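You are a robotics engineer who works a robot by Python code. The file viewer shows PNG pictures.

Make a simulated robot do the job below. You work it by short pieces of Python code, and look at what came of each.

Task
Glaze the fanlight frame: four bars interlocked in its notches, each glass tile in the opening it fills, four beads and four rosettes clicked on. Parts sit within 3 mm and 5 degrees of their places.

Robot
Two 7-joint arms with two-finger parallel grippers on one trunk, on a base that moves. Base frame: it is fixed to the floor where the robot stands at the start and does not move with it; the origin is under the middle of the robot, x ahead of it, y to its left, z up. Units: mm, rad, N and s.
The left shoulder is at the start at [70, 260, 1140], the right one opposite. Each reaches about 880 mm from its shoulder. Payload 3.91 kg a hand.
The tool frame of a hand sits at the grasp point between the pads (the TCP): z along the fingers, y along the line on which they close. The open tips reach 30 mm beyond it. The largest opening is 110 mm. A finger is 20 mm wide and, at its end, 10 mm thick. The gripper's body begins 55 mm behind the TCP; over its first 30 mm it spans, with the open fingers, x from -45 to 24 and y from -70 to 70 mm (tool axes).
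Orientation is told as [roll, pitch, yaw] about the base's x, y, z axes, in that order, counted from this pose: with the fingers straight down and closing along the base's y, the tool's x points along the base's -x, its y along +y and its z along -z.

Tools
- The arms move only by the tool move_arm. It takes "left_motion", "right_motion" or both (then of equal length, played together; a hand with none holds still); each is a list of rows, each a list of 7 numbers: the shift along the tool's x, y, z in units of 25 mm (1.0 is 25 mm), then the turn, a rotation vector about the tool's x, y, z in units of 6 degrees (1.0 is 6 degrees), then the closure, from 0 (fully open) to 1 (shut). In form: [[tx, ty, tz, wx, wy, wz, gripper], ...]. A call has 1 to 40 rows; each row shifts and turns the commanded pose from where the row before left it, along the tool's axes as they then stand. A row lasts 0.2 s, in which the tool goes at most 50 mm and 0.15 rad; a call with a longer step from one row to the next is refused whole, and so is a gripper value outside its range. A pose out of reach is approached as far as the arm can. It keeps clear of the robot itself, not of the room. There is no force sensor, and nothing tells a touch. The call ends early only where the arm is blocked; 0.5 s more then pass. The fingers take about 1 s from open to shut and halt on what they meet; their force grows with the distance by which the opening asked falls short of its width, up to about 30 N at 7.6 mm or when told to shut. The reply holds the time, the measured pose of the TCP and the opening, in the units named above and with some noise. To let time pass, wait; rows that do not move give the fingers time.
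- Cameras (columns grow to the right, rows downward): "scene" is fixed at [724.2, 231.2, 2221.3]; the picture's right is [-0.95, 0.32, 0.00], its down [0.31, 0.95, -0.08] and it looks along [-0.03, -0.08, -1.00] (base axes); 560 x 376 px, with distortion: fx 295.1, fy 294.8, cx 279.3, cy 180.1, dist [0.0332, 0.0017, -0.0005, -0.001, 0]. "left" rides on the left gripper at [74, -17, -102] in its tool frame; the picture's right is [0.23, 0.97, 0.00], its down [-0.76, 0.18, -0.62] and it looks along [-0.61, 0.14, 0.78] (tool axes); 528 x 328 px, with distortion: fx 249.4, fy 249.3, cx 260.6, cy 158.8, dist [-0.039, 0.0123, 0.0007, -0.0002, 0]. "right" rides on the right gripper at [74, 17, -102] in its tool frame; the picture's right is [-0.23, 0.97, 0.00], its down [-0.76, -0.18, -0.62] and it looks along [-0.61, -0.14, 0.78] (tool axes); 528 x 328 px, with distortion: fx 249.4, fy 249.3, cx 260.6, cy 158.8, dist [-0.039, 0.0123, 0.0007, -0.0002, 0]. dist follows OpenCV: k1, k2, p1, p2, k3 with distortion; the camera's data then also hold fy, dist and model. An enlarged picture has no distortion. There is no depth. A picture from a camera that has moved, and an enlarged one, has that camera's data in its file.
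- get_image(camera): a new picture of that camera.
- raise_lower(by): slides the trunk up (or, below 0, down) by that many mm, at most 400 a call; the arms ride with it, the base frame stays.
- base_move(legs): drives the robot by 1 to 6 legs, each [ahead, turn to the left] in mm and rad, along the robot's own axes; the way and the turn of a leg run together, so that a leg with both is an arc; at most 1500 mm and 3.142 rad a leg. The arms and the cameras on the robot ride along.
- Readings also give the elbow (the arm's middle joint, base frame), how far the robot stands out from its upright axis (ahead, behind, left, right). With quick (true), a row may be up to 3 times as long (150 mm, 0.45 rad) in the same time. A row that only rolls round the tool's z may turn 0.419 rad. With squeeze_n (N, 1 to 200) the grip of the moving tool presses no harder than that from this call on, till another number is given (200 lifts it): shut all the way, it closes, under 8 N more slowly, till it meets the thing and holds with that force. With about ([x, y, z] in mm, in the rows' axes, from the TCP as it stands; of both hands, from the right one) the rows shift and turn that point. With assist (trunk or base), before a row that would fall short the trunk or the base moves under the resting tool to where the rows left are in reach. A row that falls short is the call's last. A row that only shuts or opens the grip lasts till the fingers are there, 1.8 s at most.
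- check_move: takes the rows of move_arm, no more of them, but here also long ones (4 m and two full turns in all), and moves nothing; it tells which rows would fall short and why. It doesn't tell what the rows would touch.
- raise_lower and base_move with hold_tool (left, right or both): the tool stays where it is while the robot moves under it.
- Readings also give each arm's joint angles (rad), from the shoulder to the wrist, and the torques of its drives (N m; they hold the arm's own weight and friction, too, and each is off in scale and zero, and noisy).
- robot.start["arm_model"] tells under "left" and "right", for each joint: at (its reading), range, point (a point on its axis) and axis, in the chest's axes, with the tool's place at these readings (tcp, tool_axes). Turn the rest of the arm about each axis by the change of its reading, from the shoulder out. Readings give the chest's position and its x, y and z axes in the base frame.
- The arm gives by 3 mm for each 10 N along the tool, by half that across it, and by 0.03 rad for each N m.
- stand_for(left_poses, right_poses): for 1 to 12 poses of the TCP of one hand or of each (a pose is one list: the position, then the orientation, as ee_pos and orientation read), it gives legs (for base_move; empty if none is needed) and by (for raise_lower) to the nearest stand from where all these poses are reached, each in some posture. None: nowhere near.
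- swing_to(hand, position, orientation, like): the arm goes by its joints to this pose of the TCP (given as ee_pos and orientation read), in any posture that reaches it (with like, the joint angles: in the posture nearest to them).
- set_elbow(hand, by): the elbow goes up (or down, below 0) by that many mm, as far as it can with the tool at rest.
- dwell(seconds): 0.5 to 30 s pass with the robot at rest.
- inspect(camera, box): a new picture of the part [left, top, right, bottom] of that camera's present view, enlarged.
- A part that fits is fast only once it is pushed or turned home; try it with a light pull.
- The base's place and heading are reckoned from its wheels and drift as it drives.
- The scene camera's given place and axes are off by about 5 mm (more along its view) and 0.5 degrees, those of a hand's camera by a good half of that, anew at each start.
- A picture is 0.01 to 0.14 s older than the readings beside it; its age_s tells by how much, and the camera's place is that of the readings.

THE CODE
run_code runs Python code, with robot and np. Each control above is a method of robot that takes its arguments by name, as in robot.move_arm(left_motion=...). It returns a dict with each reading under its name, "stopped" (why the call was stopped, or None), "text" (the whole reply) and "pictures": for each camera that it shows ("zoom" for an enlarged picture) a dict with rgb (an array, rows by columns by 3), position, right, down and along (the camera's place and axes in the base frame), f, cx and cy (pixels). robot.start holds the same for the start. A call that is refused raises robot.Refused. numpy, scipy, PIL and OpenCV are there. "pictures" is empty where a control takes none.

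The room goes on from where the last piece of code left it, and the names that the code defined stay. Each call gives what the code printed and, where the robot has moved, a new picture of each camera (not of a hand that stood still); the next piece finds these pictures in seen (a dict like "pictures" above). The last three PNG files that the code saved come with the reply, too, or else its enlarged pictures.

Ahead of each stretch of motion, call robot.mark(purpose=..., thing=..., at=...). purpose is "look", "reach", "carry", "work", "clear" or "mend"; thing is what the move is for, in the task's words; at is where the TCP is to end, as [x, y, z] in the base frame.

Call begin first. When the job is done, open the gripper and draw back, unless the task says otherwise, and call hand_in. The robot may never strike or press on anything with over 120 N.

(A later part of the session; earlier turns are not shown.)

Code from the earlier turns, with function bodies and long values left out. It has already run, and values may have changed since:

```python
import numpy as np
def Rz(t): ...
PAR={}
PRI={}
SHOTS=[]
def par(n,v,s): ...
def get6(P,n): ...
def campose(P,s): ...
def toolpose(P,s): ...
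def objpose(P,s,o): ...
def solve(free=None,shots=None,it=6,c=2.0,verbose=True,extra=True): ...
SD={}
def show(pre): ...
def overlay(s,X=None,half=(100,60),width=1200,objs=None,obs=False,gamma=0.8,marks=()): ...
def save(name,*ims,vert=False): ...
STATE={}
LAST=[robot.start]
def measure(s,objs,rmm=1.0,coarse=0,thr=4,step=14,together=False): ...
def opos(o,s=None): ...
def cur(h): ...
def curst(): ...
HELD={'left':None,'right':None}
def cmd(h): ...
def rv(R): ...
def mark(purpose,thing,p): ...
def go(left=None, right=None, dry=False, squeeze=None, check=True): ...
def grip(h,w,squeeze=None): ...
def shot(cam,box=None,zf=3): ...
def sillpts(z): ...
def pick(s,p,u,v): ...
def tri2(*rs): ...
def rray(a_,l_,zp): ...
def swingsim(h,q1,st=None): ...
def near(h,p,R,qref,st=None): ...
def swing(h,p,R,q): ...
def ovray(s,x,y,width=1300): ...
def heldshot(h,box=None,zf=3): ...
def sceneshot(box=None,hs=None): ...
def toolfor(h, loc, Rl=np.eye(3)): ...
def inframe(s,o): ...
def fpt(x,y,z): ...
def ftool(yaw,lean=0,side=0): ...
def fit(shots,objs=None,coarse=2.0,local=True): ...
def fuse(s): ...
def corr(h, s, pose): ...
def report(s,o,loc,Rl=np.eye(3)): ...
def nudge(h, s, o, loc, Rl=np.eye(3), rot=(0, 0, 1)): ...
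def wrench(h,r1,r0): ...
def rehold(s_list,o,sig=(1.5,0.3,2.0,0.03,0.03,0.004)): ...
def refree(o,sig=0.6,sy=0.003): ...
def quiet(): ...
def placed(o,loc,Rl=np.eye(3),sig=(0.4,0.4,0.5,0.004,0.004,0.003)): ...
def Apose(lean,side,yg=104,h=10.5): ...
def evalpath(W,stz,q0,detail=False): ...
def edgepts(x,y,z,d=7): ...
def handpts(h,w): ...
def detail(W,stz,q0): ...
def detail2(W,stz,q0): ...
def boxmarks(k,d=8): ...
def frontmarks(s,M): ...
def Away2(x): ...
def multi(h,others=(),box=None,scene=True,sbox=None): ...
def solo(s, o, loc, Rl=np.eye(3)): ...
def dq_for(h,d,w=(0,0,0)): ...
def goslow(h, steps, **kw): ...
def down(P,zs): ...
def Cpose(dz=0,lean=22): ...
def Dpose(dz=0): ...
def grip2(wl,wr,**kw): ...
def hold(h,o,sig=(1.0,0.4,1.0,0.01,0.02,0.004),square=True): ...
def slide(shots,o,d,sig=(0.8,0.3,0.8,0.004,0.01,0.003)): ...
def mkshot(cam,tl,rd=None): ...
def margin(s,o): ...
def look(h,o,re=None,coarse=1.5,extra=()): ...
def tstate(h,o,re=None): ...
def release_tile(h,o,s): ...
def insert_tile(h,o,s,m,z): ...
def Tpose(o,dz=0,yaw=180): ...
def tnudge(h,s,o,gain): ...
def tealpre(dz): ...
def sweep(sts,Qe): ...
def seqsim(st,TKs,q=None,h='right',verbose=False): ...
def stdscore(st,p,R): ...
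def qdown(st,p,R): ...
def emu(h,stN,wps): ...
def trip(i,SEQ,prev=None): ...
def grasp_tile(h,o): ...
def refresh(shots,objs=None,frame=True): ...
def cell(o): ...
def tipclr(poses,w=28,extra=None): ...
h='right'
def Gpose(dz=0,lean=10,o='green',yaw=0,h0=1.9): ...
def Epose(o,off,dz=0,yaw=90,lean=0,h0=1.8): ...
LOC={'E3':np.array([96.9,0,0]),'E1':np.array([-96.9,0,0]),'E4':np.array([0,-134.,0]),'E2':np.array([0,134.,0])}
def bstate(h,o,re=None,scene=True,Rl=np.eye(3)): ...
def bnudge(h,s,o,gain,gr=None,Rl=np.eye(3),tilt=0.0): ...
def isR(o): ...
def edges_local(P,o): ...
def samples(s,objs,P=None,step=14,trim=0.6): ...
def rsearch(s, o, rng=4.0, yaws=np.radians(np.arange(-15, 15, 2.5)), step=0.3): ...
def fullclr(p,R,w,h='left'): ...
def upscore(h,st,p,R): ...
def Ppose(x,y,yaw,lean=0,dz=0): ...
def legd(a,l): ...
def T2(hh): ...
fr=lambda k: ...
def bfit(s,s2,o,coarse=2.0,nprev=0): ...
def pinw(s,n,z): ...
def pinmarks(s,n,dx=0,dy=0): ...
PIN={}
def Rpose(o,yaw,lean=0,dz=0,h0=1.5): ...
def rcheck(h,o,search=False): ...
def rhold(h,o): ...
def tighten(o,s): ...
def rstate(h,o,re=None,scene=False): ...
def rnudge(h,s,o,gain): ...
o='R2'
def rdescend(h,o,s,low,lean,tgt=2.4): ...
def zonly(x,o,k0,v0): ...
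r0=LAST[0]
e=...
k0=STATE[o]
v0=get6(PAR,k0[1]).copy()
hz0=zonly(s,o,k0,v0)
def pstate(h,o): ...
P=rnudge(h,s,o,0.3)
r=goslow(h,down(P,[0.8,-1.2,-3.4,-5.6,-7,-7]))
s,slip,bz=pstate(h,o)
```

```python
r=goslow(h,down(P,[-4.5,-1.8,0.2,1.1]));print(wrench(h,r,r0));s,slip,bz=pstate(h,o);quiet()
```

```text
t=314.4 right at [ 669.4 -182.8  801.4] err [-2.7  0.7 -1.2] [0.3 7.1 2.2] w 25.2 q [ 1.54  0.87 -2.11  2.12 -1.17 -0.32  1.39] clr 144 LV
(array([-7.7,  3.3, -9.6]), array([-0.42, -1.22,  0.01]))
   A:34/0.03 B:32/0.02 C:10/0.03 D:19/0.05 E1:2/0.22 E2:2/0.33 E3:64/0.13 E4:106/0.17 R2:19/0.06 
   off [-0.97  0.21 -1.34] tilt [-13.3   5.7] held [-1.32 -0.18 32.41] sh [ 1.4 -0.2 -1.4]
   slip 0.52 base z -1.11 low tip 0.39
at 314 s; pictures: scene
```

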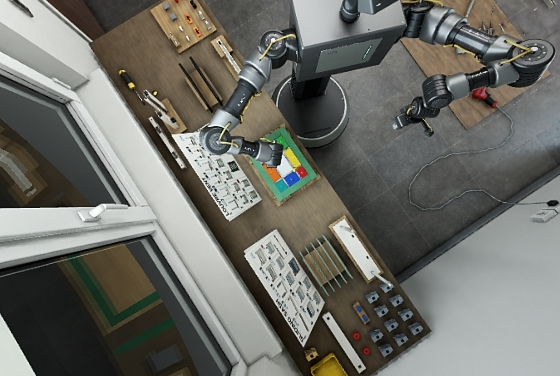

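```python
def rrelease(h,o,s,w=33):
    t,R=inframe(s,o);mark('clear','rosette',cur(h)[0]+[0,0,36]);r=grip(h,w);placed(o,t,Rz(rv(R)[2]),sig=(0.15,0.15,3,0.003,0.003,0.03));key=STATE[o][1]
    s=shot(h);fixed=[k for k in s['state'] if k in('F','A','B','C','D') or k[0]=='E'];pre='sh%d_'%s['id']
    for i in range(3): PRI[pre+str(i)]=(0,1.5)
    for c,rm in ((3.0,0.5),(0.6,0.5),(0,0.6)): m=measure(s,fixed,rm,c,together=True);solve(free=lambda k:k.startswith(pre),shots=[s],verbose=False,extra=False)
    for c in (1.5,0): m=measure(s,[o],0.6,c);solve(free=lambda k:k.startswith(key),shots=[s],verbose=False,extra=False)
    print(m,'held:',np.round(t,2),'released:',np.round(inframe(s,o)[0],2));return s
s=rrelease(h,o,s)
save('a.png',overlay(s,fpt(*LOC[o]),(40,30),700));quiet()
o='R3';st=curst();print(np.degrees(PAR['R3.y']))
for yw in (80,110,140):
    print(yw,[(ln,*fullclr(*Rpose(o,yw,ln),35,'right'),int(upscore('right',st,*Rpose(o,yw,ln))[0]),int(upscore('right',st,*Rpose(o,yw,ln,70))[0])) for ln in (8,4,0)])
print([(y,[int(upscore('right',st,*Ppose(*PIN['P1'][:2],y,ln,dz))[0]) for ln in (0,4,8) for dz in (0,35)]) for y in (120,150,180,210,240,270)])
```

```text
t=315.0 right at [ 671.2 -183.1  804. ] err [-0.9  0.4  1.4] [3.5 2.8 2.6] w 33.1 q [ 1.54  0.87 -2.1   2.12 -1.18 -0.31  1.39] clr 145 LV
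R2:29/0.09 held: [ 31.15 -48.35  -1.34] released: [ 31.24 -48.19   0.33]
-9.59285675601568
80 [(8, 38.7, 'prof2', 37, 34), (4, 30.7, 'wprof2', 24, 47), (0, 16.5, 'wprof2', 11, 42)]
110 [(8, 31.6, 'wsill', 36, 27), (4, 30.1, 'wprof2', 24, 29), (0, 16.5, 'wprof2', 11, 42)]
140 [(8, 19.4, 'wsill', 25, 30), (4, 18.8, 'prof2', 19, 29), (0, 15.6, 'prof2', 11, 42)]
[(120, [53, 38, 48, 33, 44, 29]), (150, [53, 38, 53, 38, 54, 38]), (180, [53, 38, 58, 43, 63, 49]), (210, [53, 38, 61, 47, 71, 56]), (240, [53, 38, 63, 48, 74, 59]), (270, [53, 38, 62, 47, 72, 58])]
at 315 s; pictures: scene, right, a.png
```

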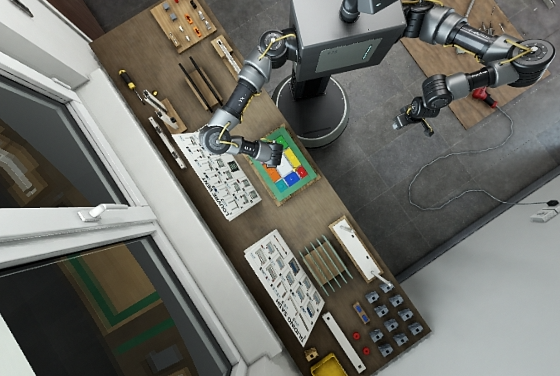

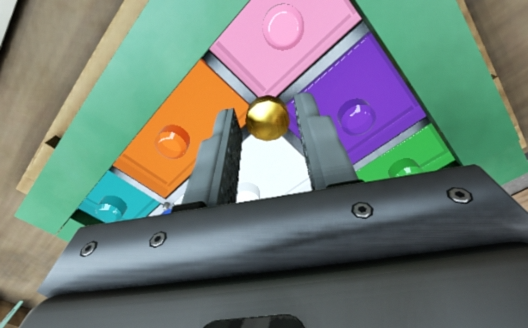

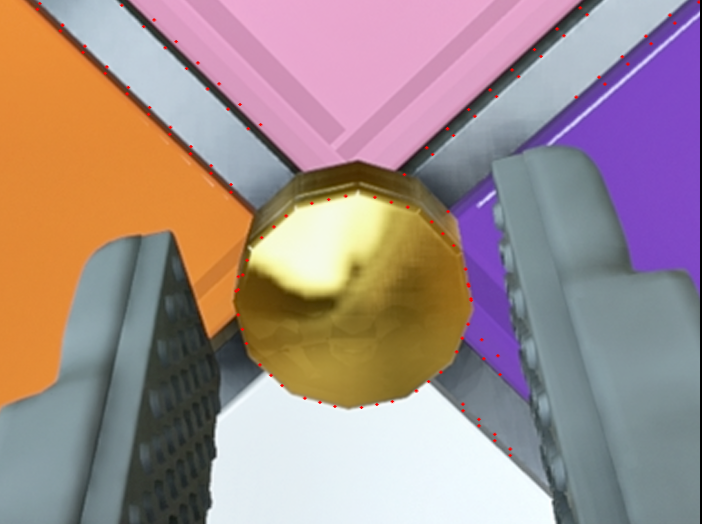

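```python
sl=shot('left',(400,20,528,220),6);fixed=[k for k in sl['state'] if k in('F','A','B','C','D') or k[0]=='E'];pre='sh%d_'%sl['id']
for i in range(3): PRI[pre+str(i)]=(0,3)
for c,rm in ((6.0,0.8),(1.5,0.8),(0,0.8)): m=measure(sl,fixed,rm,c,together=True);solve(free=lambda k:k.startswith(pre),shots=[sl],verbose=False,extra=False)
print(m);show(pre);print(campose(PAR,sl)[0])
save('a.png',overlay(sl,fpt(0,0,0),(170,150),900));save('b.png',overlay(sl,fpt(32,-48,5),(30,30),600,objs=['R2']),overlay(sl,fpt(-40,61,5),(30,30),600,objs=['R1']));quiet()
```

```text
F:63/0.28 A:33/0.10 B:77/0.40 C:6/0.10 D:20/0.27 E1:168/0.25 E2:4/0.12 E3:22/0.25 E4:86/0.35
sh241_0=1.17(0.26) sh241_1=-1.45(0.26) sh241_2=-1.75(0.38) sh241_3=-0.0004(0.0005) sh241_4=-0.0011(0.0005) sh241_5=0.0008(0.0005)
[ 165.14  108.82 1141.16]
at 315 s; pictures: a.png, b.png
```

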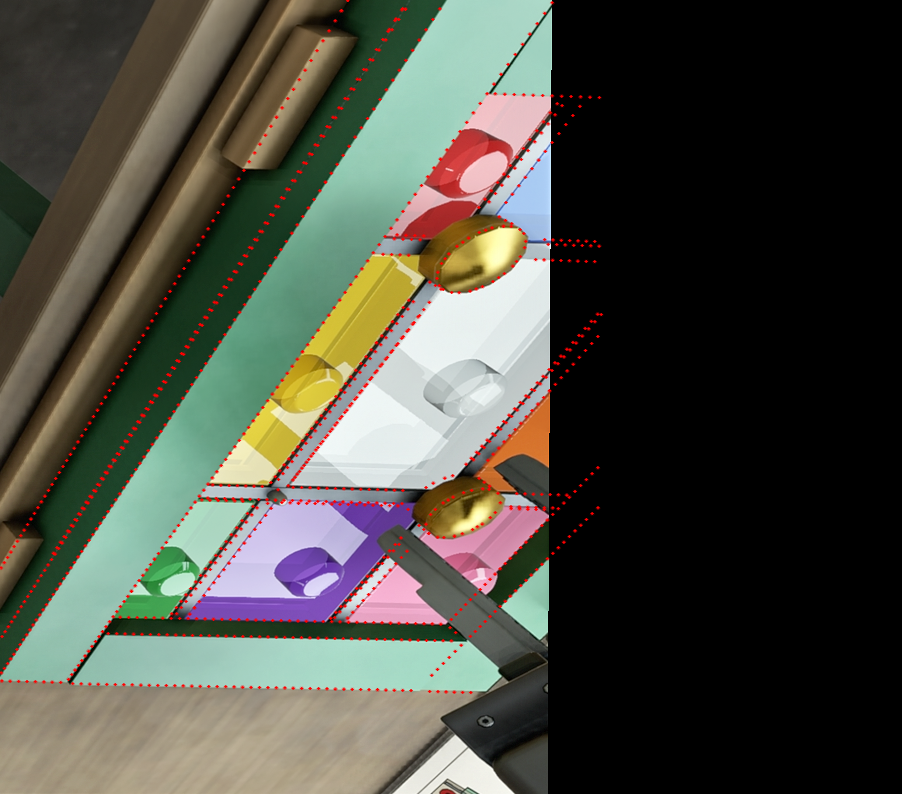

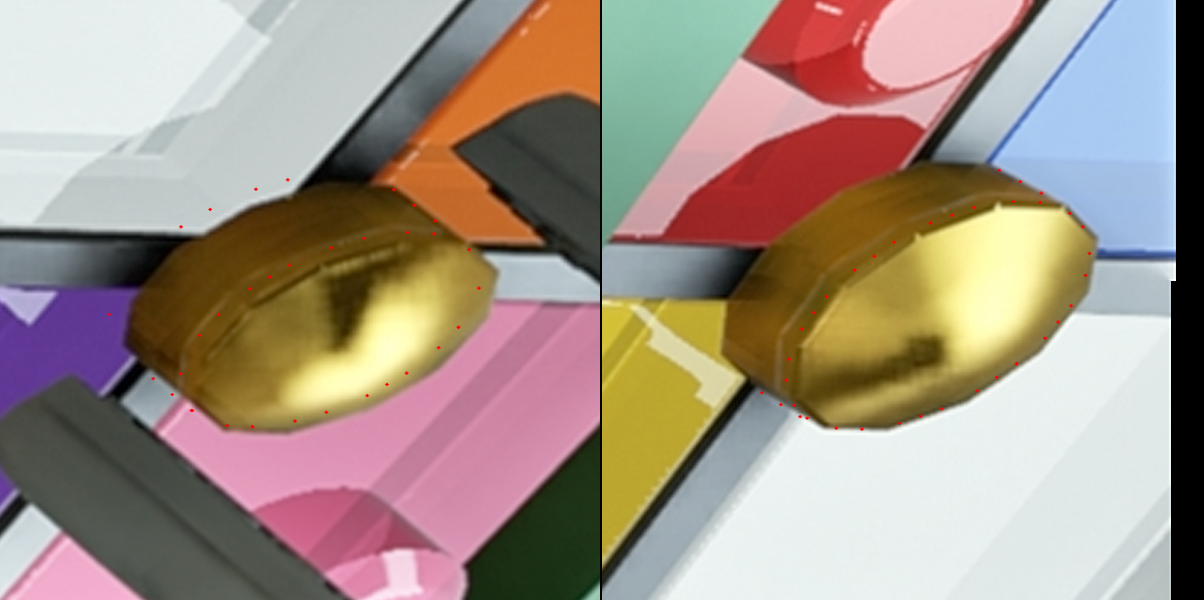

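```python
sr=[x for x in SHOTS if x['cam']=='right'][-1];s2=sceneshot();pre='sh%d_'%sl['id']
for i in range(3,6): PRI[pre+str(i)]=(0,0.003)
for c in (0,0): m=measure(sl,fixed,0.8,c);solve(free=lambda k:k.startswith(pre),shots=[sl],verbose=False,extra=False)
print(m)
def trifit(o,shots,coarse=2.5):
    t,R=inframe(dict(state=STATE),o);placed(o,t,Rz(rv(R)[2]),sig=(2,2,3,0.003,0.003,0.08));key=STATE[o][1]
    for x in shots: x['state']=dict(x['state']);x['state'][o]=STATE[o]
    for c in (coarse,0.8,0):
        m=[measure(x,[o],0.6,c,step=7) for x in shots];solve(free=lambda k:k.startswith(key),shots=shots,verbose=False,extra=False)
    print(o,m,np.round(inframe(dict(state=STATE),o)[0],2),'sd',[round(SD[key+str(i)],2) for i in range(3)])
trifit('R2',[sr,sl]);trifit('R1',[sl,s2])
save('b.png',overlay(sl,fpt(32,-48,5),(24,24),480,objs=['R2','A','D']),overlay(sl,fpt(-40,61,5),(24,24),480,objs=['R1','B','C']),overlay(sr,fpt(32,-48,5),(24,24),480,objs=['R2','A','D']));quiet()
```

```text
F:63/0.14 A:33/0.05 B:77/0.44 C:6/0.07 D:20/0.31 E1:172/0.19 E2:4/0.24 E3:23/0.28 E4:85/0.30
R2 ['R2:54/0.14', 'R2:48/0.23'] [ 31.76 -48.4    1.59] sd [np.float64(0.04), np.float64(0.04), np.float64(0.04)]
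R1 ['R1:38/0.15', 'R1:12/0.21'] [-39.69  61.1    0.02] sd [np.float64(0.19), np.float64(0.09), np.float64(0.16)]
at 315 s; pictures: b.png
```

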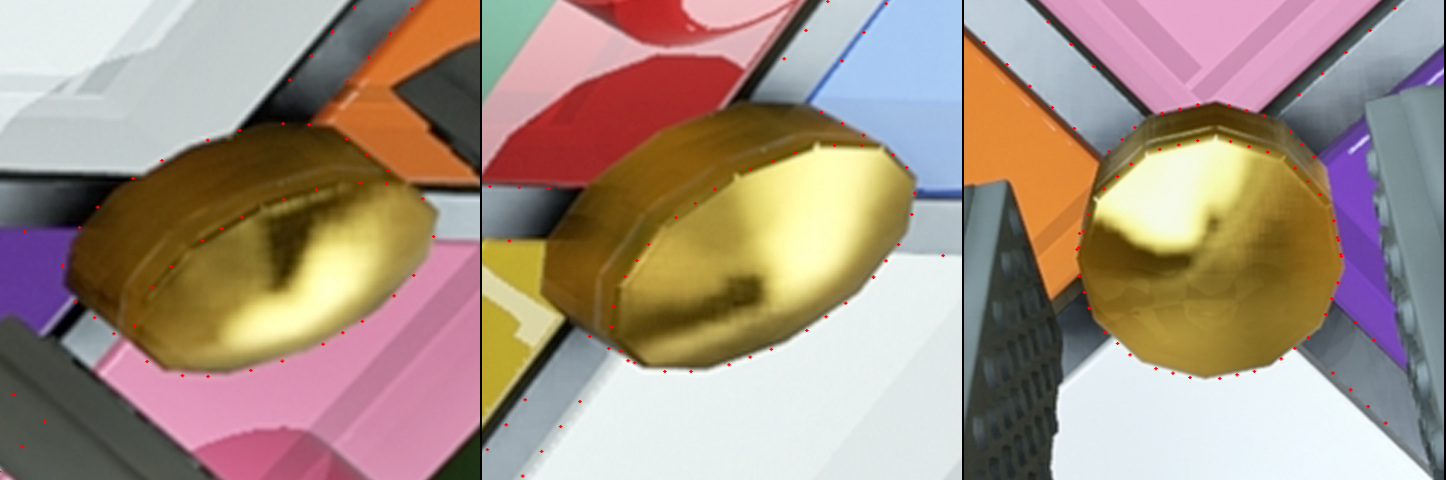

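```python
ids={x['id']:x for x in SHOTS};use=[x for x in SHOTS if x['id'] in (222,223,230,231,sr['id'],sl['id'],s2['id'])];print([(x['id'],x['cam']) for x in use])
for k in ('E1','E2','E3','E4'):
    t,R=inframe(dict(state=STATE),k);placed(k,t,Rz(rv(R)[2]),sig=(0.6,0.6,1.5,0.008,0.008,0.006))
for x in use:
    x['state']=dict(x['state'])
    for k in ('E1','E2','E3','E4'): x['state'][k]=STATE[k]
keys=tuple(STATE[k][1] for k in ('E1','E2','E3','E4'))+tuple('sh%d_'%x['id'] for x in use)
for it in range(3):
    m=[measure(x,['F','A','B','C','D','E1','E2','E3','E4'],0.8,0) for x in use];solve(free=lambda k:k.startswith(keys),shots=use,verbose=False,extra=False)
print(*m,sep='\n')
for k in ('E1','E2','E3','E4'):
    t,R=inframe(dict(state=STATE),k);print(k,np.round(t,2),np.round(rv(R)*1e3,1),'sd z',round(SD[STATE[k][1]+'2'],2))
x=ids[223];save('a.png',overlay(x,fpt(-80,120,8),(22,22),500,objs=[],gamma=0.6),overlay(sl,fpt(-80,132,10),(26,26),500,objs=[]),overlay(sl,fpt(-80,-134,10),(26,26),500,objs=[]));quiet()
```

```text
[(222, 'right'), (223, 'right'), (230, 'right'), (231, 'right'), (240, 'right'), (241, 'left'), (242, 'scene')]
A:57/0.03 B:20/0.02 C:53/0.02 E1:64/0.04 E2:63/0.02 E3:52/0.11
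A:54/0.04 B:19/0.01 C:54/0.04 E1:65/0.05 E2:59/0.02 E3:51/0.12
A:45/0.04 B:32/0.04 C:12/0.05 D:18/0.03 E1:8/0.06 E2:6/0.15 E3:74/0.08 E4:111/0.05
A:40/0.03 B:33/0.03 C:10/0.09 D:18/0.03 E1:4/0.08 E2:2/0.07 E3:76/0.06 E4:107/0.05
A:31/0.05 B:28/0.06 C:10/0.44 D:22/0.04 E1:4/0.02 E2:2/0.27 E3:66/0.06 E4:108/0.06
F:73/0.18 A:34/0.04 B:78/0.43 C:4/0.03 D:19/0.20 E1:171/0.10 E2:11/0.01 E3:21/0.18 E4:93/0.11
B:4/0.14 C:10/0.16 E1:32/0.11 E2:33/0.11 E3:34/0.45 E4:6/0.22
E1 [-96.62   0.17   0.93] [-0.1  1.4  1. ] sd z 0.1
E2 [  0.45 134.03   0.83] [-3.5  1.5  5.5] sd z 0.12
E3 [96.49  0.31  0.86] [ 0.2 14.8 -3.4] sd z 0.09
E4 [   0.68 -133.79    1.8 ] [8.6 2.9 5.1] sd z 0.14
at 315 s; pictures: a.png
```

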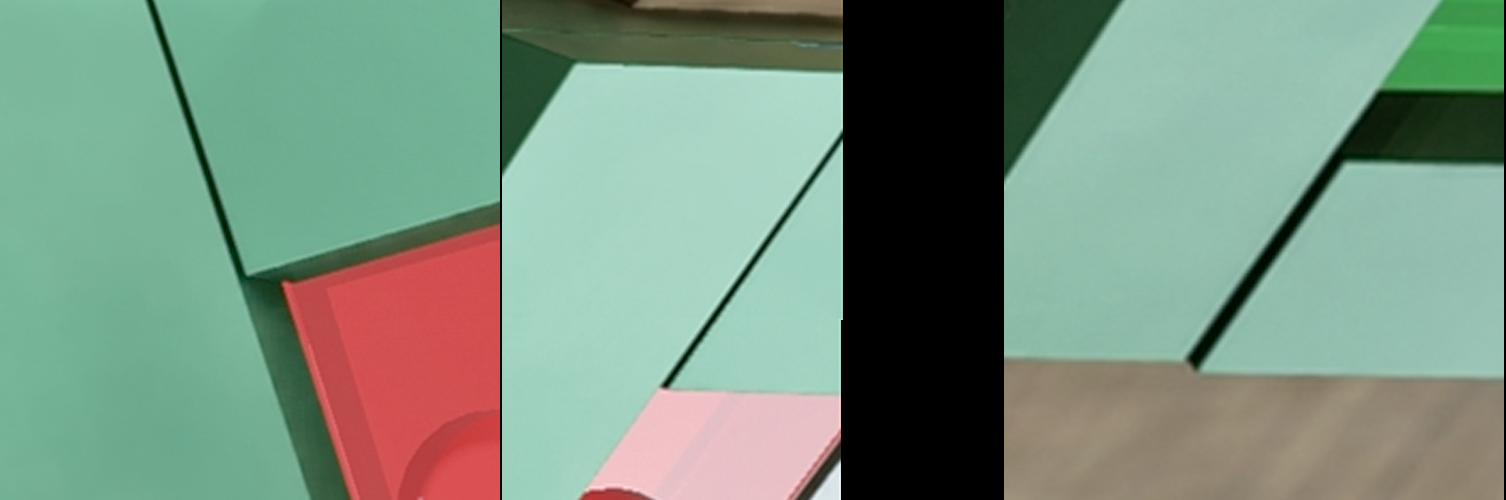

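```python
ims=[overlay(sl,fpt(-70,-130,8),(30,26),640,objs=[],gamma=0.55),overlay(sl,fpt(40,-122,6),(40,35),640,objs=[],gamma=0.55)]
ims2=[overlay(sr,fpt(-20,-120,6),(40,35),640,objs=[],gamma=0.55),overlay(sr,fpt(-70,-124,6),(30,26),640,objs=[],gamma=0.55)]
save('a.png',np.hstack(ims),np.hstack(ims2),vert=True)
save('b.png',*[overlay(ids[i],fpt(*X),(26,26),420,objs=[],gamma=0.6) for i,X in ((175,(80,-134,11)),(178,(80,-134,11)),(180,(-80,-134,6)))]);quiet()
```

```text
Traceback (most recent call last):
  File "code217", line 3, in <module>
    save('a.png',np.hstack(ims),np.hstack(ims2),vert=True)
                 ~~~~~~~~~^^^^^
ValueError: all the input array dimensions except for the concatenation axis must match exactly, but along dimension 0, the array at index 0 has size 554 and the array at index 1 has size 560
at 315 s; pictures: none, as the robot has not moved
```

```python
ims=[overlay(sl,fpt(-70,-130,8),(32,28),640,objs=[],gamma=0.55),overlay(sl,fpt(40,-122,6),(40,35),640,objs=[],gamma=0.55)]
ims2=[overlay(sr,fpt(-20,-120,6),(40,35),640,objs=[],gamma=0.55),overlay(sr,fpt(-70,-124,6),(32,28),640,objs=[],gamma=0.55)]
save('a.png',np.hstack(ims),np.hstack(ims2),vert=True)
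save('b.png',*[overlay(ids[i],fpt(*X),(26,26),420,objs=[],gamma=0.6) for i,X in ((175,(80,-134,11)),(178,(80,-134,11)),(180,(-80,-134,6)))]);quiet()
```

```text
at 315 s; pictures: a.png, b.png
```

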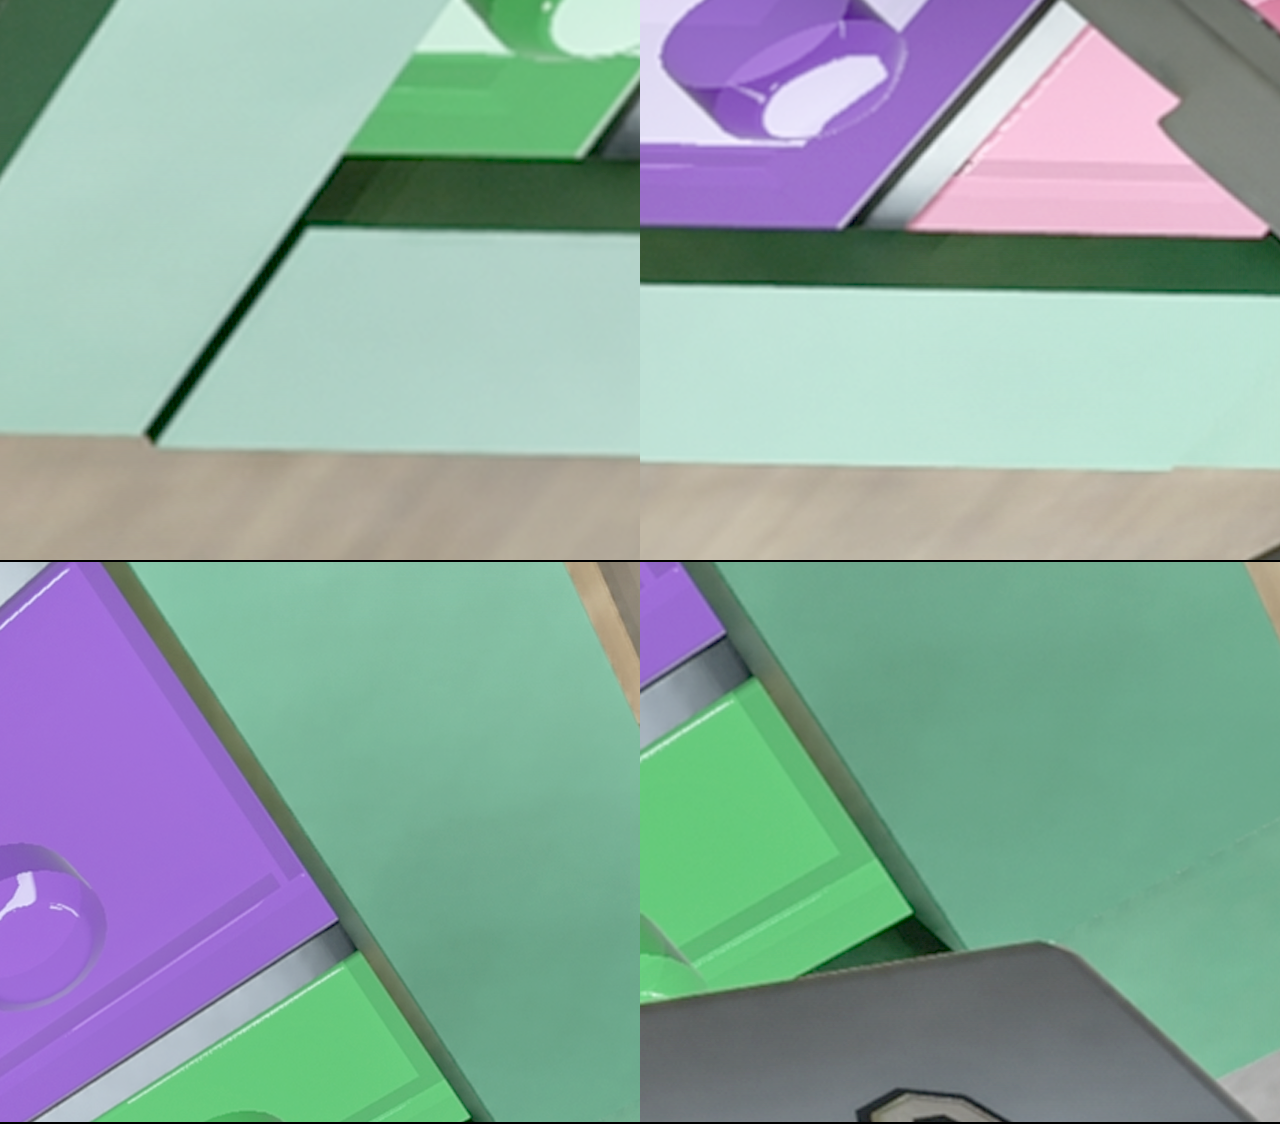

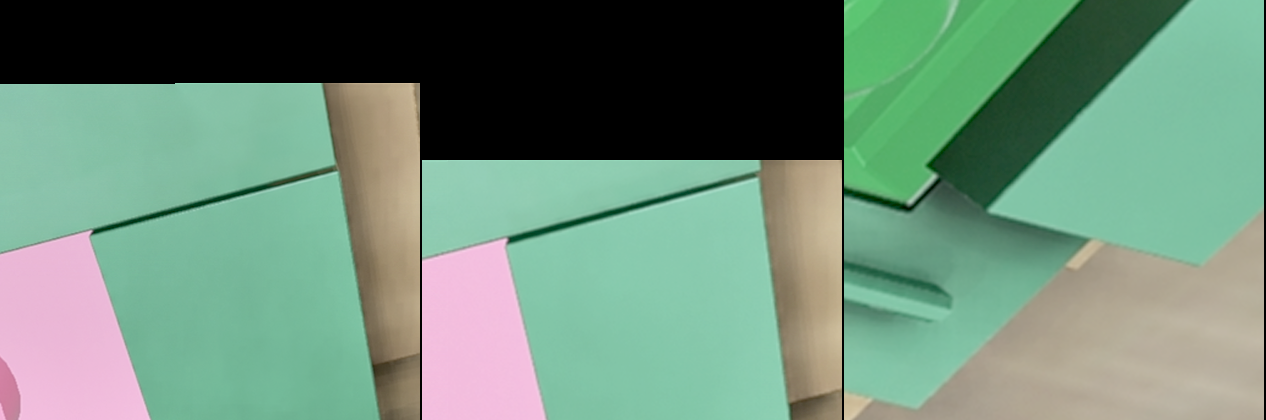

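```python
o='R2';mark('mend','rosette',cur(h)[0]);r=grip(h,0)
s=shot(h);fixed=[k for k in s['state'] if k in('F','A','B','C','D') or k[0]=='E'];pre='sh%d_'%s['id']
def reg(s,c0=3.0):
    fixed=[k for k in s['state'] if k in('F','A','B','C','D') or (k[0]=='E' and s['state'][k][0]=='in')];pre='sh%d_'%s['id']
    for i in range(3): PRI[pre+str(i)]=(0,1.5)
    for c,rm in ((c0,0.5),(0.6,0.5),(0,0.6)): m=measure(s,fixed,rm,c,together=True);solve(free=lambda k:k.startswith(pre),shots=[s],verbose=False,extra=False)
    return m
def takein(h,o,s,sig):
    # the placed part is now in the hand: same pose, told in the tool's axes of shot s
    t,R=objpose(PAR,s,o);tp,tR=toolpose(PAR,s);n='hh%d%s_'%(len(PAR),o)
    for i in range(6): par(n+str(i),0,sig[i])
    STATE[o]=('held',n,tR.T@(t-tp),tR.T@R,None);HELD[h]=o;s['state']=dict(s['state']);s['state'][o]=STATE[o]
print(reg(s));takein(h,o,s,(0.5,0.5,0.15,0.004,0.004,0.05))
for c in (1,0): m=measure(s,[o],0.6,c);solve(free=lambda k:k.startswith(STATE[o][1]),shots=[s],verbose=False,extra=False)
print(m,STATE[o][2]+get6(PAR,STATE[o][1])[:3],inframe(s,o)[0]);tp,tR=toolpose(PAR,s);print('low tip',min((tp+tR@[k,0,30])[2] for k in (-10,10))-opos('F')[0][2])
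LOC[o]=np.array([31.95,-48.5,0]);P=rnudge(h,s,o,0.3);r=goslow(h,down(P,[4,7.5,9,9,7.2]));s,e=rstate(h,o,(0.2,0.1,0.1,0.004,0.01,0.01));r0=LAST[0]
if np.hypot(*e[:2])<1.3:
    P=rnudge(h,s,o,0.4);r=goslow(h,down(P,[5.6,4.2,2.8]));print(wrench(h,r,r0));s,e=rstate(h,o,(0.2,0.1,0.1,0.004,0.01,0.01))
quiet()
```

```text
t=315.6 right at [ 671.  -183.1  804.2] err [-1.1  0.4  1.6] [3.5 2.8 2.6] w 24.9 q [ 1.54  0.87 -2.1   2.12 -1.18 -0.31  1.39] clr 146 LV
A:35/0.03 B:33/0.03 C:10/0.23 D:17/0.15 E1:4/0.07 E2:2/0.07 E3:66/0.06 E4:109/0.06
R2:25/0.14 [-1.35 -0.15 32.85] [ 31.85 -48.49   1.46]
low tip 3.6221943483907353
 t=317.0 right at [ 670.8 -182.7  808.2] err [-1.3  0.8 -0.1] [3.5 2.8 2.6] w 24.9 q [ 1.56  0.87 -2.1   2.13 -1.19 -0.3   1.4 ] clr 148 LV
   A:40/0.05 B:33/0.04 C:12/0.19 D:18/0.20 E1:8/0.10 E2:4/0.04 E3:66/0.05 E4:110/0.07 R2:27/0.11 
   off [-0.02  0.44  6.18] tilt [-14.8  11.3] held [-1.28 -0.16 32.91] sh [ 0.6 -0.2 -0.6]
 t=317.9 right at [ 670.9 -183.   804.6] err [-1.2  0.7 -0.4] [3.5 2.8 2.6] w 24.9 q [ 1.54  0.87 -2.1   2.13 -1.18 -0.31  1.39] clr 145 LV
(array([-0.6,  0.2, -0.6]), array([-0.  , -0.12,  0.02]))
   A:36/0.04 B:33/0.03 C:10/0.21 D:17/0.17 E1:6/0.12 E2:2/0.06 E3:67/0.06 E4:109/0.07 R2:27/0.06 
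   off [-0.05 -0.38  2.16] tilt [-22.1  15.7] held [-1.24 -0.17 32.96] sh [ 0.5 -0.  -0.6]
at 318 s; pictures: scene, right
```

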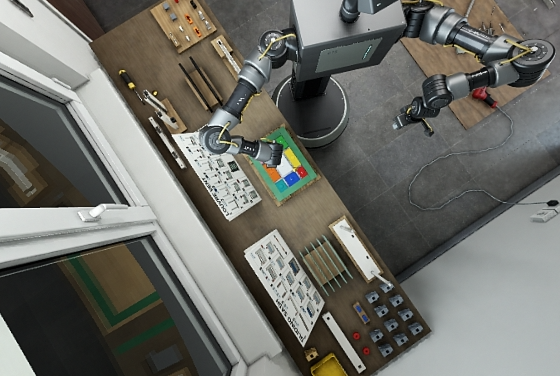

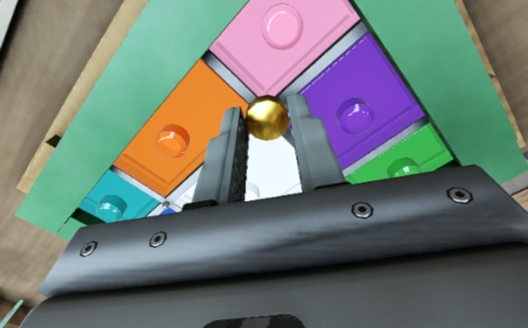

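```python
def twoview(o,sr_=None,box=(470,70,528,160)):
    # height of o in the frame from the left and the right hand camera
    sl=shot('left',(400,20,528,220),6);pre='sh%d_'%sl['id'];src='sh241_'
    for i in range(6): PAR[pre+str(i)]=PAR[src+str(i)];PRI[pre+str(i)]=(PAR[src+str(i)],1.0 if i<3 else 0.0005)
    sr_=sr_ or shot('right');t,R=inframe(sr_,o);n='tv%d_'%sl['id']
    for i,sg in enumerate((2,2,3,0.003,0.003,0.08)): par(n+str(i),0,sg)
    k=('in',n,t.copy(),Rz(rv(R)[2]));sl['state']=dict(sl['state']);sl['state'][o]=k
    fixed=[x for x in sl['state'] if x in('F','A','B','C','D') or (x[0]=='E' and x!=o)]
    for c in (2,0,0): m=measure(sl,fixed,0.8,c,together=True);solve(free=lambda x:x.startswith(pre),shots=[sl],verbose=False,extra=False)
    y=dict(sr_);y['state']=dict(sr_['state']);y['state'][o]=k;y['obs']={}
    for c in (2.0,0.8,0): m=[measure(x,[o],0.6,c,step=7) for x in (y,sl)];solve(free=lambda x:x.startswith(n),shots=[y,sl],verbose=False,extra=False)
    print('   two views',m,np.round(inframe(sl,o)[0],2));return sl
mark('work','rosette',toolfor(h,LOC[o],Rz(np.radians(30)))[0])
k0=STATE[o];v0=get6(PAR,k0[1]).copy();hz0=zonly(s,o,k0,v0)
P=rnudge(h,s,o,0.3);r=goslow(h,down(P,[0.8,-1.2,-3.4,-5.4,-6.5,-6.5]));print(wrench(h,r,r0));s,slip,bz=pstate(h,o);sl2=twoview(o,s)
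save('b.png',overlay(sl,fpt(32,-48,5),(24,24),480,objs=[]),overlay(sl2,fpt(32,-48,5),(24,24),480,objs=[o]));quiet()
```

```text
t=319.1 right at [ 670.3 -183.5  801.6] err [-1.9  0.1  5.3] [3.8 1.4 2.7] w 25.2 q [ 1.53  0.87 -2.1   2.12 -1.18 -0.32  1.38] clr 145 LV
(array([ 2.1, -2.1, 13.4]), array([0.2 , 0.16, 0.05]))
   A:34/0.05 B:32/0.03 C:10/0.23 D:17/0.16 E1:2/0.03 E2:1/0.08 E3:79/0.06 E4:107/0.06 R2:19/0.05 
   off [-0.29 -0.11 -0.27] tilt [-24.7  15.3] held [-1.29 -0.16 32.66] sh [ 0.   0.4 -0.3]
   slip 0.43 base z -0.17 low tip 1.67
   two views ['R2:26/0.18', 'R2:44/0.14'] [ 31.79 -48.64   0.35]
at 319 s; pictures: scene, b.png
```

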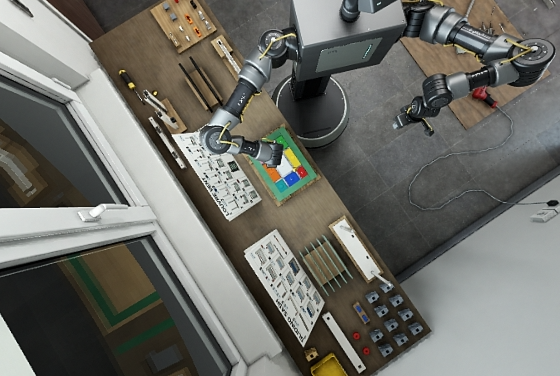

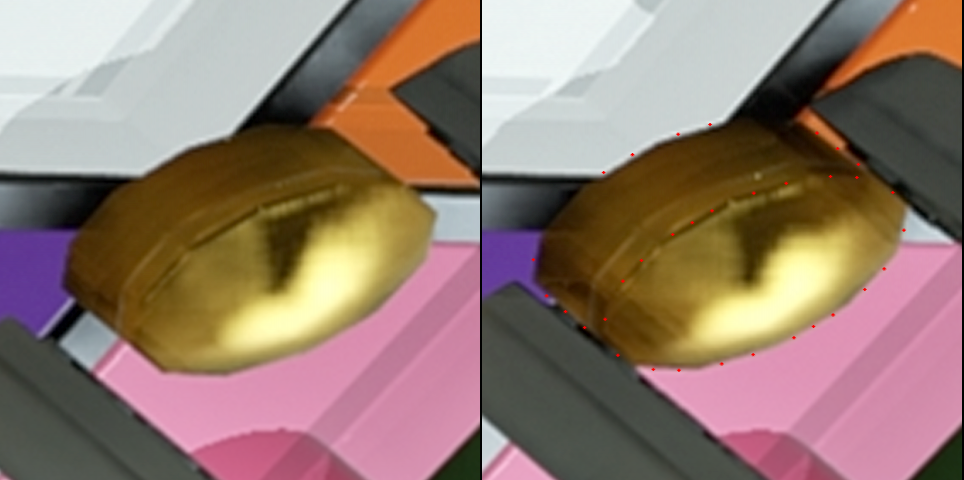

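```python
r=goslow(h,down(P,[-8.2,-9.2,-9.2]));print(wrench(h,r,r0));s,slip,bz=pstate(h,o);sl2=twoview(o,s)
zn=bz-slip+0.3;print('neutral',zn)
r=goslow(h,down(P,[-6,-3,zn-0.3,zn]),squeeze_n=5);print(wrench(h,r,r0));s,slip,bz=pstate(h,o);sl2=twoview(o,s);quiet()
```

```text
t=319.9 right at [ 669.6 -182.4  799.5] err [-2.5  1.2  5.9] [ 2.7 -0.3  2.7] w 25.2 q [ 1.53  0.86 -2.1   2.11 -1.18 -0.32  1.38] clr 144 LV
(array([ 3.6, -1.8, 17.6]), array([-0.04,  0.57,  0.06]))
   A:34/0.01 B:31/0.03 C:10/0.21 D:17/0.12 E1:1/0.09 E2:1/0.04 E3:92/0.07 E4:105/0.07 R2:19/0.06 
   off [-0.84  0.2  -1.26] tilt [-15.2   8.9] held [-1.56 -0.17 31.66] sh [ 0.7 -0.7 -0.4]
   slip 1.73 base z -0.83 low tip -0.29
   two views ['R2:27/0.20', 'R2:42/0.09'] [ 31.73 -48.58   0.39]
neutral -2.2616991712300036
 t=320.7 right at [ 669.7 -182.4  799.5] err [-2.4  1.2 -1. ] [3.8 1.4 3.7] w 25.6 q [ 1.53  0.87 -2.1   2.12 -1.18 -0.32  1.39] clr 143 LV
(array([-4.9,  0.8, -1.8]), array([-0.01, -0.62,  0.04]))
   A:34/0.01 B:31/0.03 C:10/0.19 D:17/0.11 E1:1/0.11 E2:1/0.01 E3:87/0.06 E4:106/0.07 R2:21/0.05 
   off [-0.88  0.24 -1.28] tilt [-11.8   6.2] held [-1.62 -0.19 31.67] sh [ 0.5 -0.5 -0.6]
   slip 1.75 base z -0.82 low tip -0.29
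   two views ['R2:33/0.16', 'R2:46/0.15'] [ 31.69 -48.69   0.39]
at 321 s; pictures: scene
```

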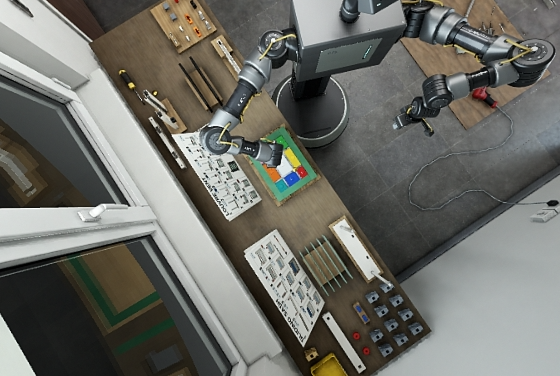

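```python
r=goslow(h,down(P,[zn+1.5,zn+3,zn+4.3]));print(wrench(h,r,r0))
s=shot(h);print(reg(s));tp,tR=toolpose(PAR,s);print('low tip',min((tp+tR@[k,0,30])[2] for k in (-10,10))-opos('F')[0][2])
placed(o,[31.7,-48.6,0.4],Rz(np.radians(30)),sig=(0.3,0.3,0.5,0.003,0.003,0.05));s['state']=dict(s['state']);s['state'][o]=STATE[o];sl2=twoview(o,s)
save('b.png',overlay(sl,fpt(32,-48,5),(24,24),480,objs=[]),overlay(sl2,fpt(32,-48,5),(24,24),480,objs=[o]));quiet()
```

```text
t=321.5 right at [ 670.6 -183.   802.7] err [-1.5  0.6 -2.1] [ 0.5 -0.1  3.5] w 26.0 q [ 1.54  0.87 -2.09  2.13 -1.19 -0.31  1.39] clr 145 LV
(array([-0. , -0.4, -4. ]), array([0.11, 0.11, 0.05]))
A:33/0.04 B:32/0.03 C:10/0.19 D:18/0.05 E1:4/0.03 E2:2/0.05 E3:66/0.09 E4:108/0.06
low tip 3.5420486512302887
   two views ['R2:34/0.18', 'R2:44/0.20'] [ 31.73 -48.61   0.39]
at 322 s; pictures: scene, right, b.png
```

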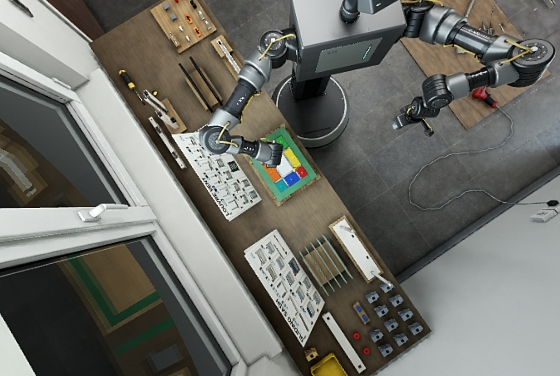

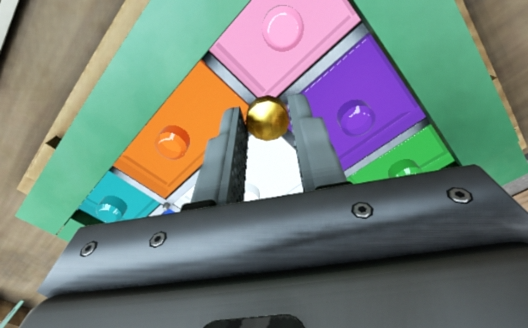

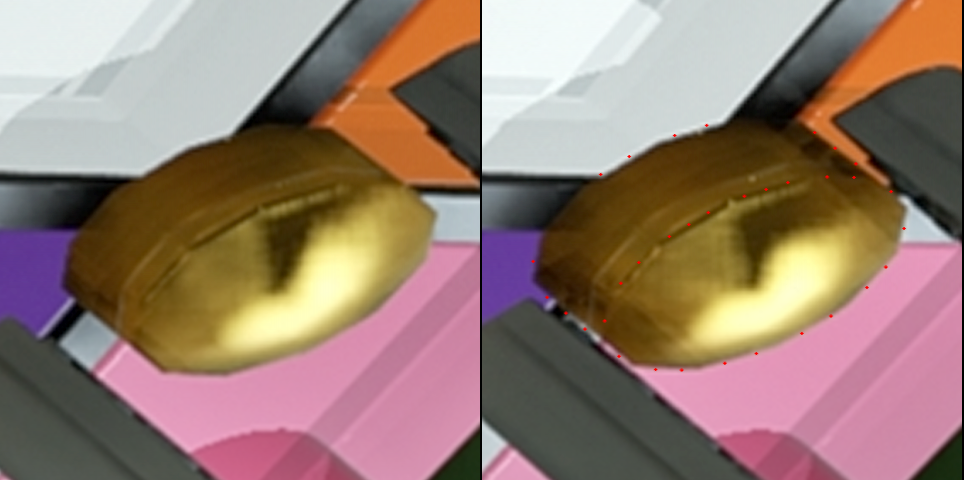

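```python
mark('clear','rosette',cur(h)[0]+[0,0,25]);r=grip(h,34,squeeze=200)
s=shot(h);reg(s);sl2=twoview('R2',s)
o='E4';t,R=inframe(dict(state=STATE),o);Q=ftool(180);Pg=(fpt(10,-134,3.6)-Q[:,2]*30,Q);p0,R0_=cmd(h)
W=[(p0+[0,0,24],R0_,14),(Pg[0]+[0,0,24],Q,14),Pg];mv=dict(wps=W,v=30,om=0.13,w=41,wfrom=1.0,vend=0.2)
PS=go(right=mv,dry=True);print(np.round([FR_.T@(p+R[:,2]*30-Ft_) for Ft_,FR_ in [opos('F')] for p,R in PS['right']],0));quiet()
```

```text
t=322.3 right at [ 670.4 -182.6  804.3] err [-1.7  1.  -0.5] [ 0.5 -0.1  3.5] w 33.4 q [ 1.54  0.87 -2.09  2.13 -1.19 -0.31  1.39] clr 145 LV
   two views ['R2:48/0.16', 'R2:45/0.19'] [ 31.72 -48.67   0.43]
 right 8 rows; arm 122 LV@7; hand 125 LV@0; ikerr 0.0; jm 0.10; q [ 1.48  1.06 -2.13  2.37 -1.12 -0.48  0.83]
 check: every row is in reach
[[  34.  -50.   18.]
 [  31.  -60.   30.]
 [  25.  -79.   29.]
 [  20.  -98.   29.]
 [  15. -117.   28.]
 [  11. -132.   24.]
 [  10. -134.    9.]
 [  10. -134.    4.]]
at 322 s; pictures: scene, right
```

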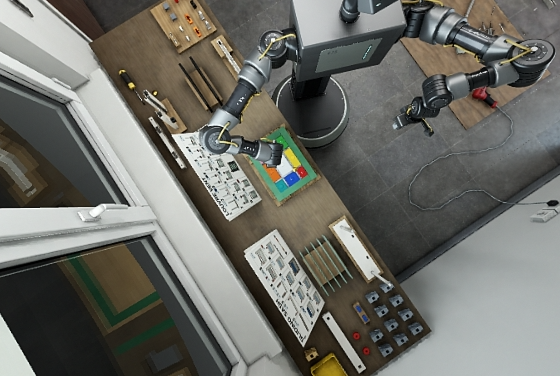

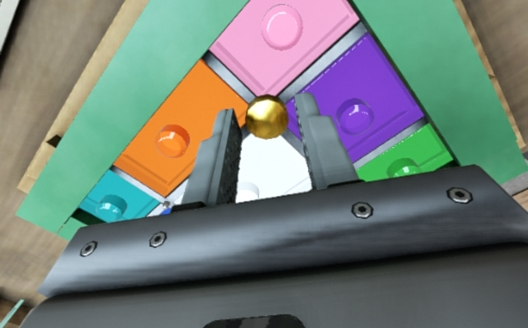

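```python
W=[(p0+[0,0,26],R0_,14),(Pg[0]+[0,0,26],Q,10),(Pg[0]+[0,0,14],Q)];mv=dict(wps=W,v=30,om=0.13,w=42,wfrom=0.8,vend=0.3,tail=(-6,-11,-14))
mark('mend','short bead',Pg[0]);r=go(right=mv)
s=shot(h);print(reg(s));tp,tR=toolpose(PAR,s);Ft,FR=opos('F');print('tips',FR.T@(tp+tR[:,2]*30-Ft),rv(Q.T@tR)*1e3)
def leftshot():
    sl=shot('left',(400,20,528,220),6);pre='sh%d_'%sl['id'];src='sh241_'
    for i in range(6): PAR[pre+str(i)]=PAR[src+str(i)];PRI[pre+str(i)]=(PAR[src+str(i)],1.0 if i<3 else 0.0005)
    for c in (2,0): measure(sl,['F','A','B','D','E1','E3'],0.8,c,together=True);solve(free=lambda x:x.startswith(pre),shots=[sl],verbose=False,extra=False)
    return sl
def junc(sl): return np.hstack([overlay(sl,fpt(x,-142,11),(16,14),420,objs=[],gamma=0.7) for x in (-80,80)])
J=[junc(leftshot())];save('a.png',*J,vert=True);quiet()
```

```text
right 11 rows; arm 122 LV@10; hand 125 LV@0; ikerr 0.0; jm 0.09; q [ 1.48  1.06 -2.13  2.37 -1.12 -0.48  0.83]
 t=324.9 right at [ 647.4 -269.1  803. ] err [-2.6 -0.2  0.4] [ 1.4 -0.  -0.4] w 41.6 q [ 1.49  1.06 -2.15  2.38 -1.11 -0.48  0.84] clr 125 LV
A:66/0.03 B:46/0.05 C:12/0.16 D:45/0.33 E4:71/0.03
tips [   9.13 -133.6     3.21] [ 0.09  1.76 -0.43]
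at 325 s; pictures: scene, right, a.png
```

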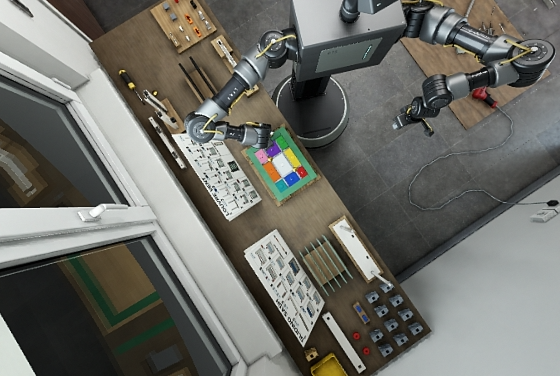

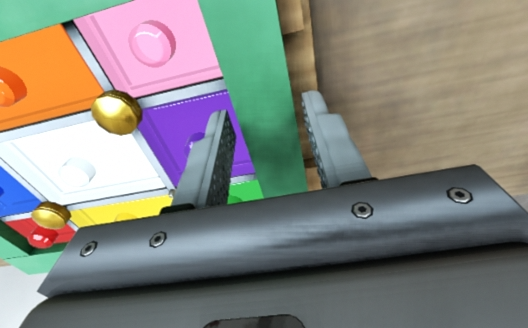

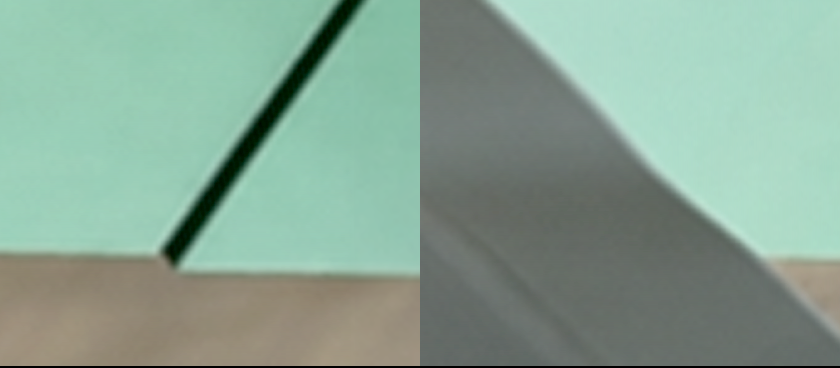

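```python
r=grip(h,0);s=shot(h);print(reg(s));takein(h,o,s,(0.3,0.4,0.2,0.004,0.004,0.004))
for c in (1,0): m=measure(s,[o],0.6,c);solve(free=lambda k:k.startswith(STATE[o][1]),shots=[s],verbose=False,extra=False)
print(m,inframe(s,o)[0]);LOC[o]=np.array([0.2,-134,0])
P=bnudge(h,s,o,0.0,gr=0);r=goslow(h,down(P,[4.5,7.5,9,9,7.4]));s,e=bstate(h,o,(0.1,0.1,0.1,0.004,0.004,0.001));r0=LAST[0]
if abs(e[:,1]).max()<1.2:
    P=bnudge(h,s,o,0.5,gr=0.3);r=goslow(h,down(P,[6,4.6,3.2]));print(wrench(h,r,r0));s,e=bstate(h,o,(0.1,0.1,0.1,0.004,0.004,0.001))
quiet()
```

```text
t=325.7 right at [ 647.4 -269.1  802.9] err [-2.6 -0.2  0.3] [ 2.4 -1.   1.6] w 31.6 q [ 1.49  1.06 -2.15  2.37 -1.11 -0.48  0.84] clr 125 LV
A:66/0.05 B:45/0.06 C:12/0.12 D:50/0.29 E4:39/0.11
E4:39/0.06 [   0.68 -133.6     1.8 ]
 t=326.9 right at [ 649.2 -267.5  808.3] err [-0.8  1.4  0.1] [1.4 3.  2.6] w 31.6 q [ 1.51  1.07 -2.15  2.39 -1.12 -0.47  0.84] clr 127 LV
  A:69/0.05 B:47/0.08 C:14/0.08 D:48/0.24 E4:39/0.04 E4:3/0.19
   off [0.75 0.71 7.49] rot [8.8 9.2 1.4] ends [[0.76, 0.59, 8.23], [0.75, 0.82, 6.75]]
 t=328.0 right at [ 648.7 -270.1  804.6] err [-1.  -0.9  0.7] [ 2.4 -2.   3. ] w 31.6 q [ 1.49  1.06 -2.15  2.38 -1.12 -0.48  0.84] clr 124 LV
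(array([-2.2, -1. ,  2.1]), array([ 0.21, -1.13, -0.02]))
  A:66/0.05 B:44/0.08 C:12/0.11 D:50/0.27 E4:39/0.04 E4:2/0.07
   off [ 0.5  -0.14  2.85] rot [9.  6.2 1.4] ends [[0.51, -0.25, 3.34], [0.5, -0.02, 2.36]]
at 328 s; pictures: scene, right
```

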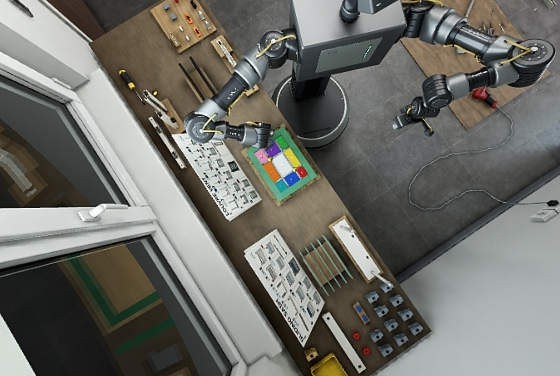

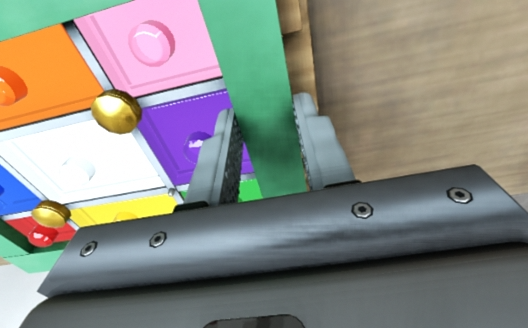

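```python
mark('work','short bead',toolfor(h,LOC[o])[0])
P=bnudge(h,s,o,0.3);r=goslow(h,down(P,[1.2,-1,-3.4,-5.8,-7.2,-7.2]));print(wrench(h,r,r0));s,e=bstate(h,o,(0.1,0.1,0.1,0.004,0.004,0.001));J.append(junc(leftshot()))
zn=inframe(s,o)[0][2]+0.2
r=goslow(h,down(P,[-4.5,-1.5,zn-0.3,zn]),squeeze_n=4);print(wrench(h,r,r0));J.append(junc(leftshot()))
save('a.png',*[j[:,:420] for j in J]);quiet()
```

```text
t=329.3 right at [ 648.9 -268.9  801. ] err [-0.6  0.3  7.1] [ 1.4 -6.   4.4] w 31.6 q [ 1.48  1.06 -2.15  2.37 -1.11 -0.49  0.83] clr 124 LV
(array([ 3.7, -3. , 24.5]), array([ 0.4 , -0.56,  0.  ]))
  A:66/0.05 B:45/0.05 C:11/0.05 D:50/0.19 E4:39/0.03 
   off [0.37 0.26 0.76] rot [7.7 2.7 1.8] ends [[0.37, 0.11, 0.98], [0.37, 0.41, 0.54]]
 t=330.3 right at [ 649.2 -269.2  801.4] err [-0.2 -0.  -0.6] [0.4 1.  1.4] w 31.9 q [ 1.48  1.06 -2.15  2.37 -1.11 -0.48  0.83] clr 123 LV
(array([-0.5, -1.5,  2.8]), array([ 0.4 , -0.4 ,  0.14]))
at 330 s; pictures: scene, a.png
```

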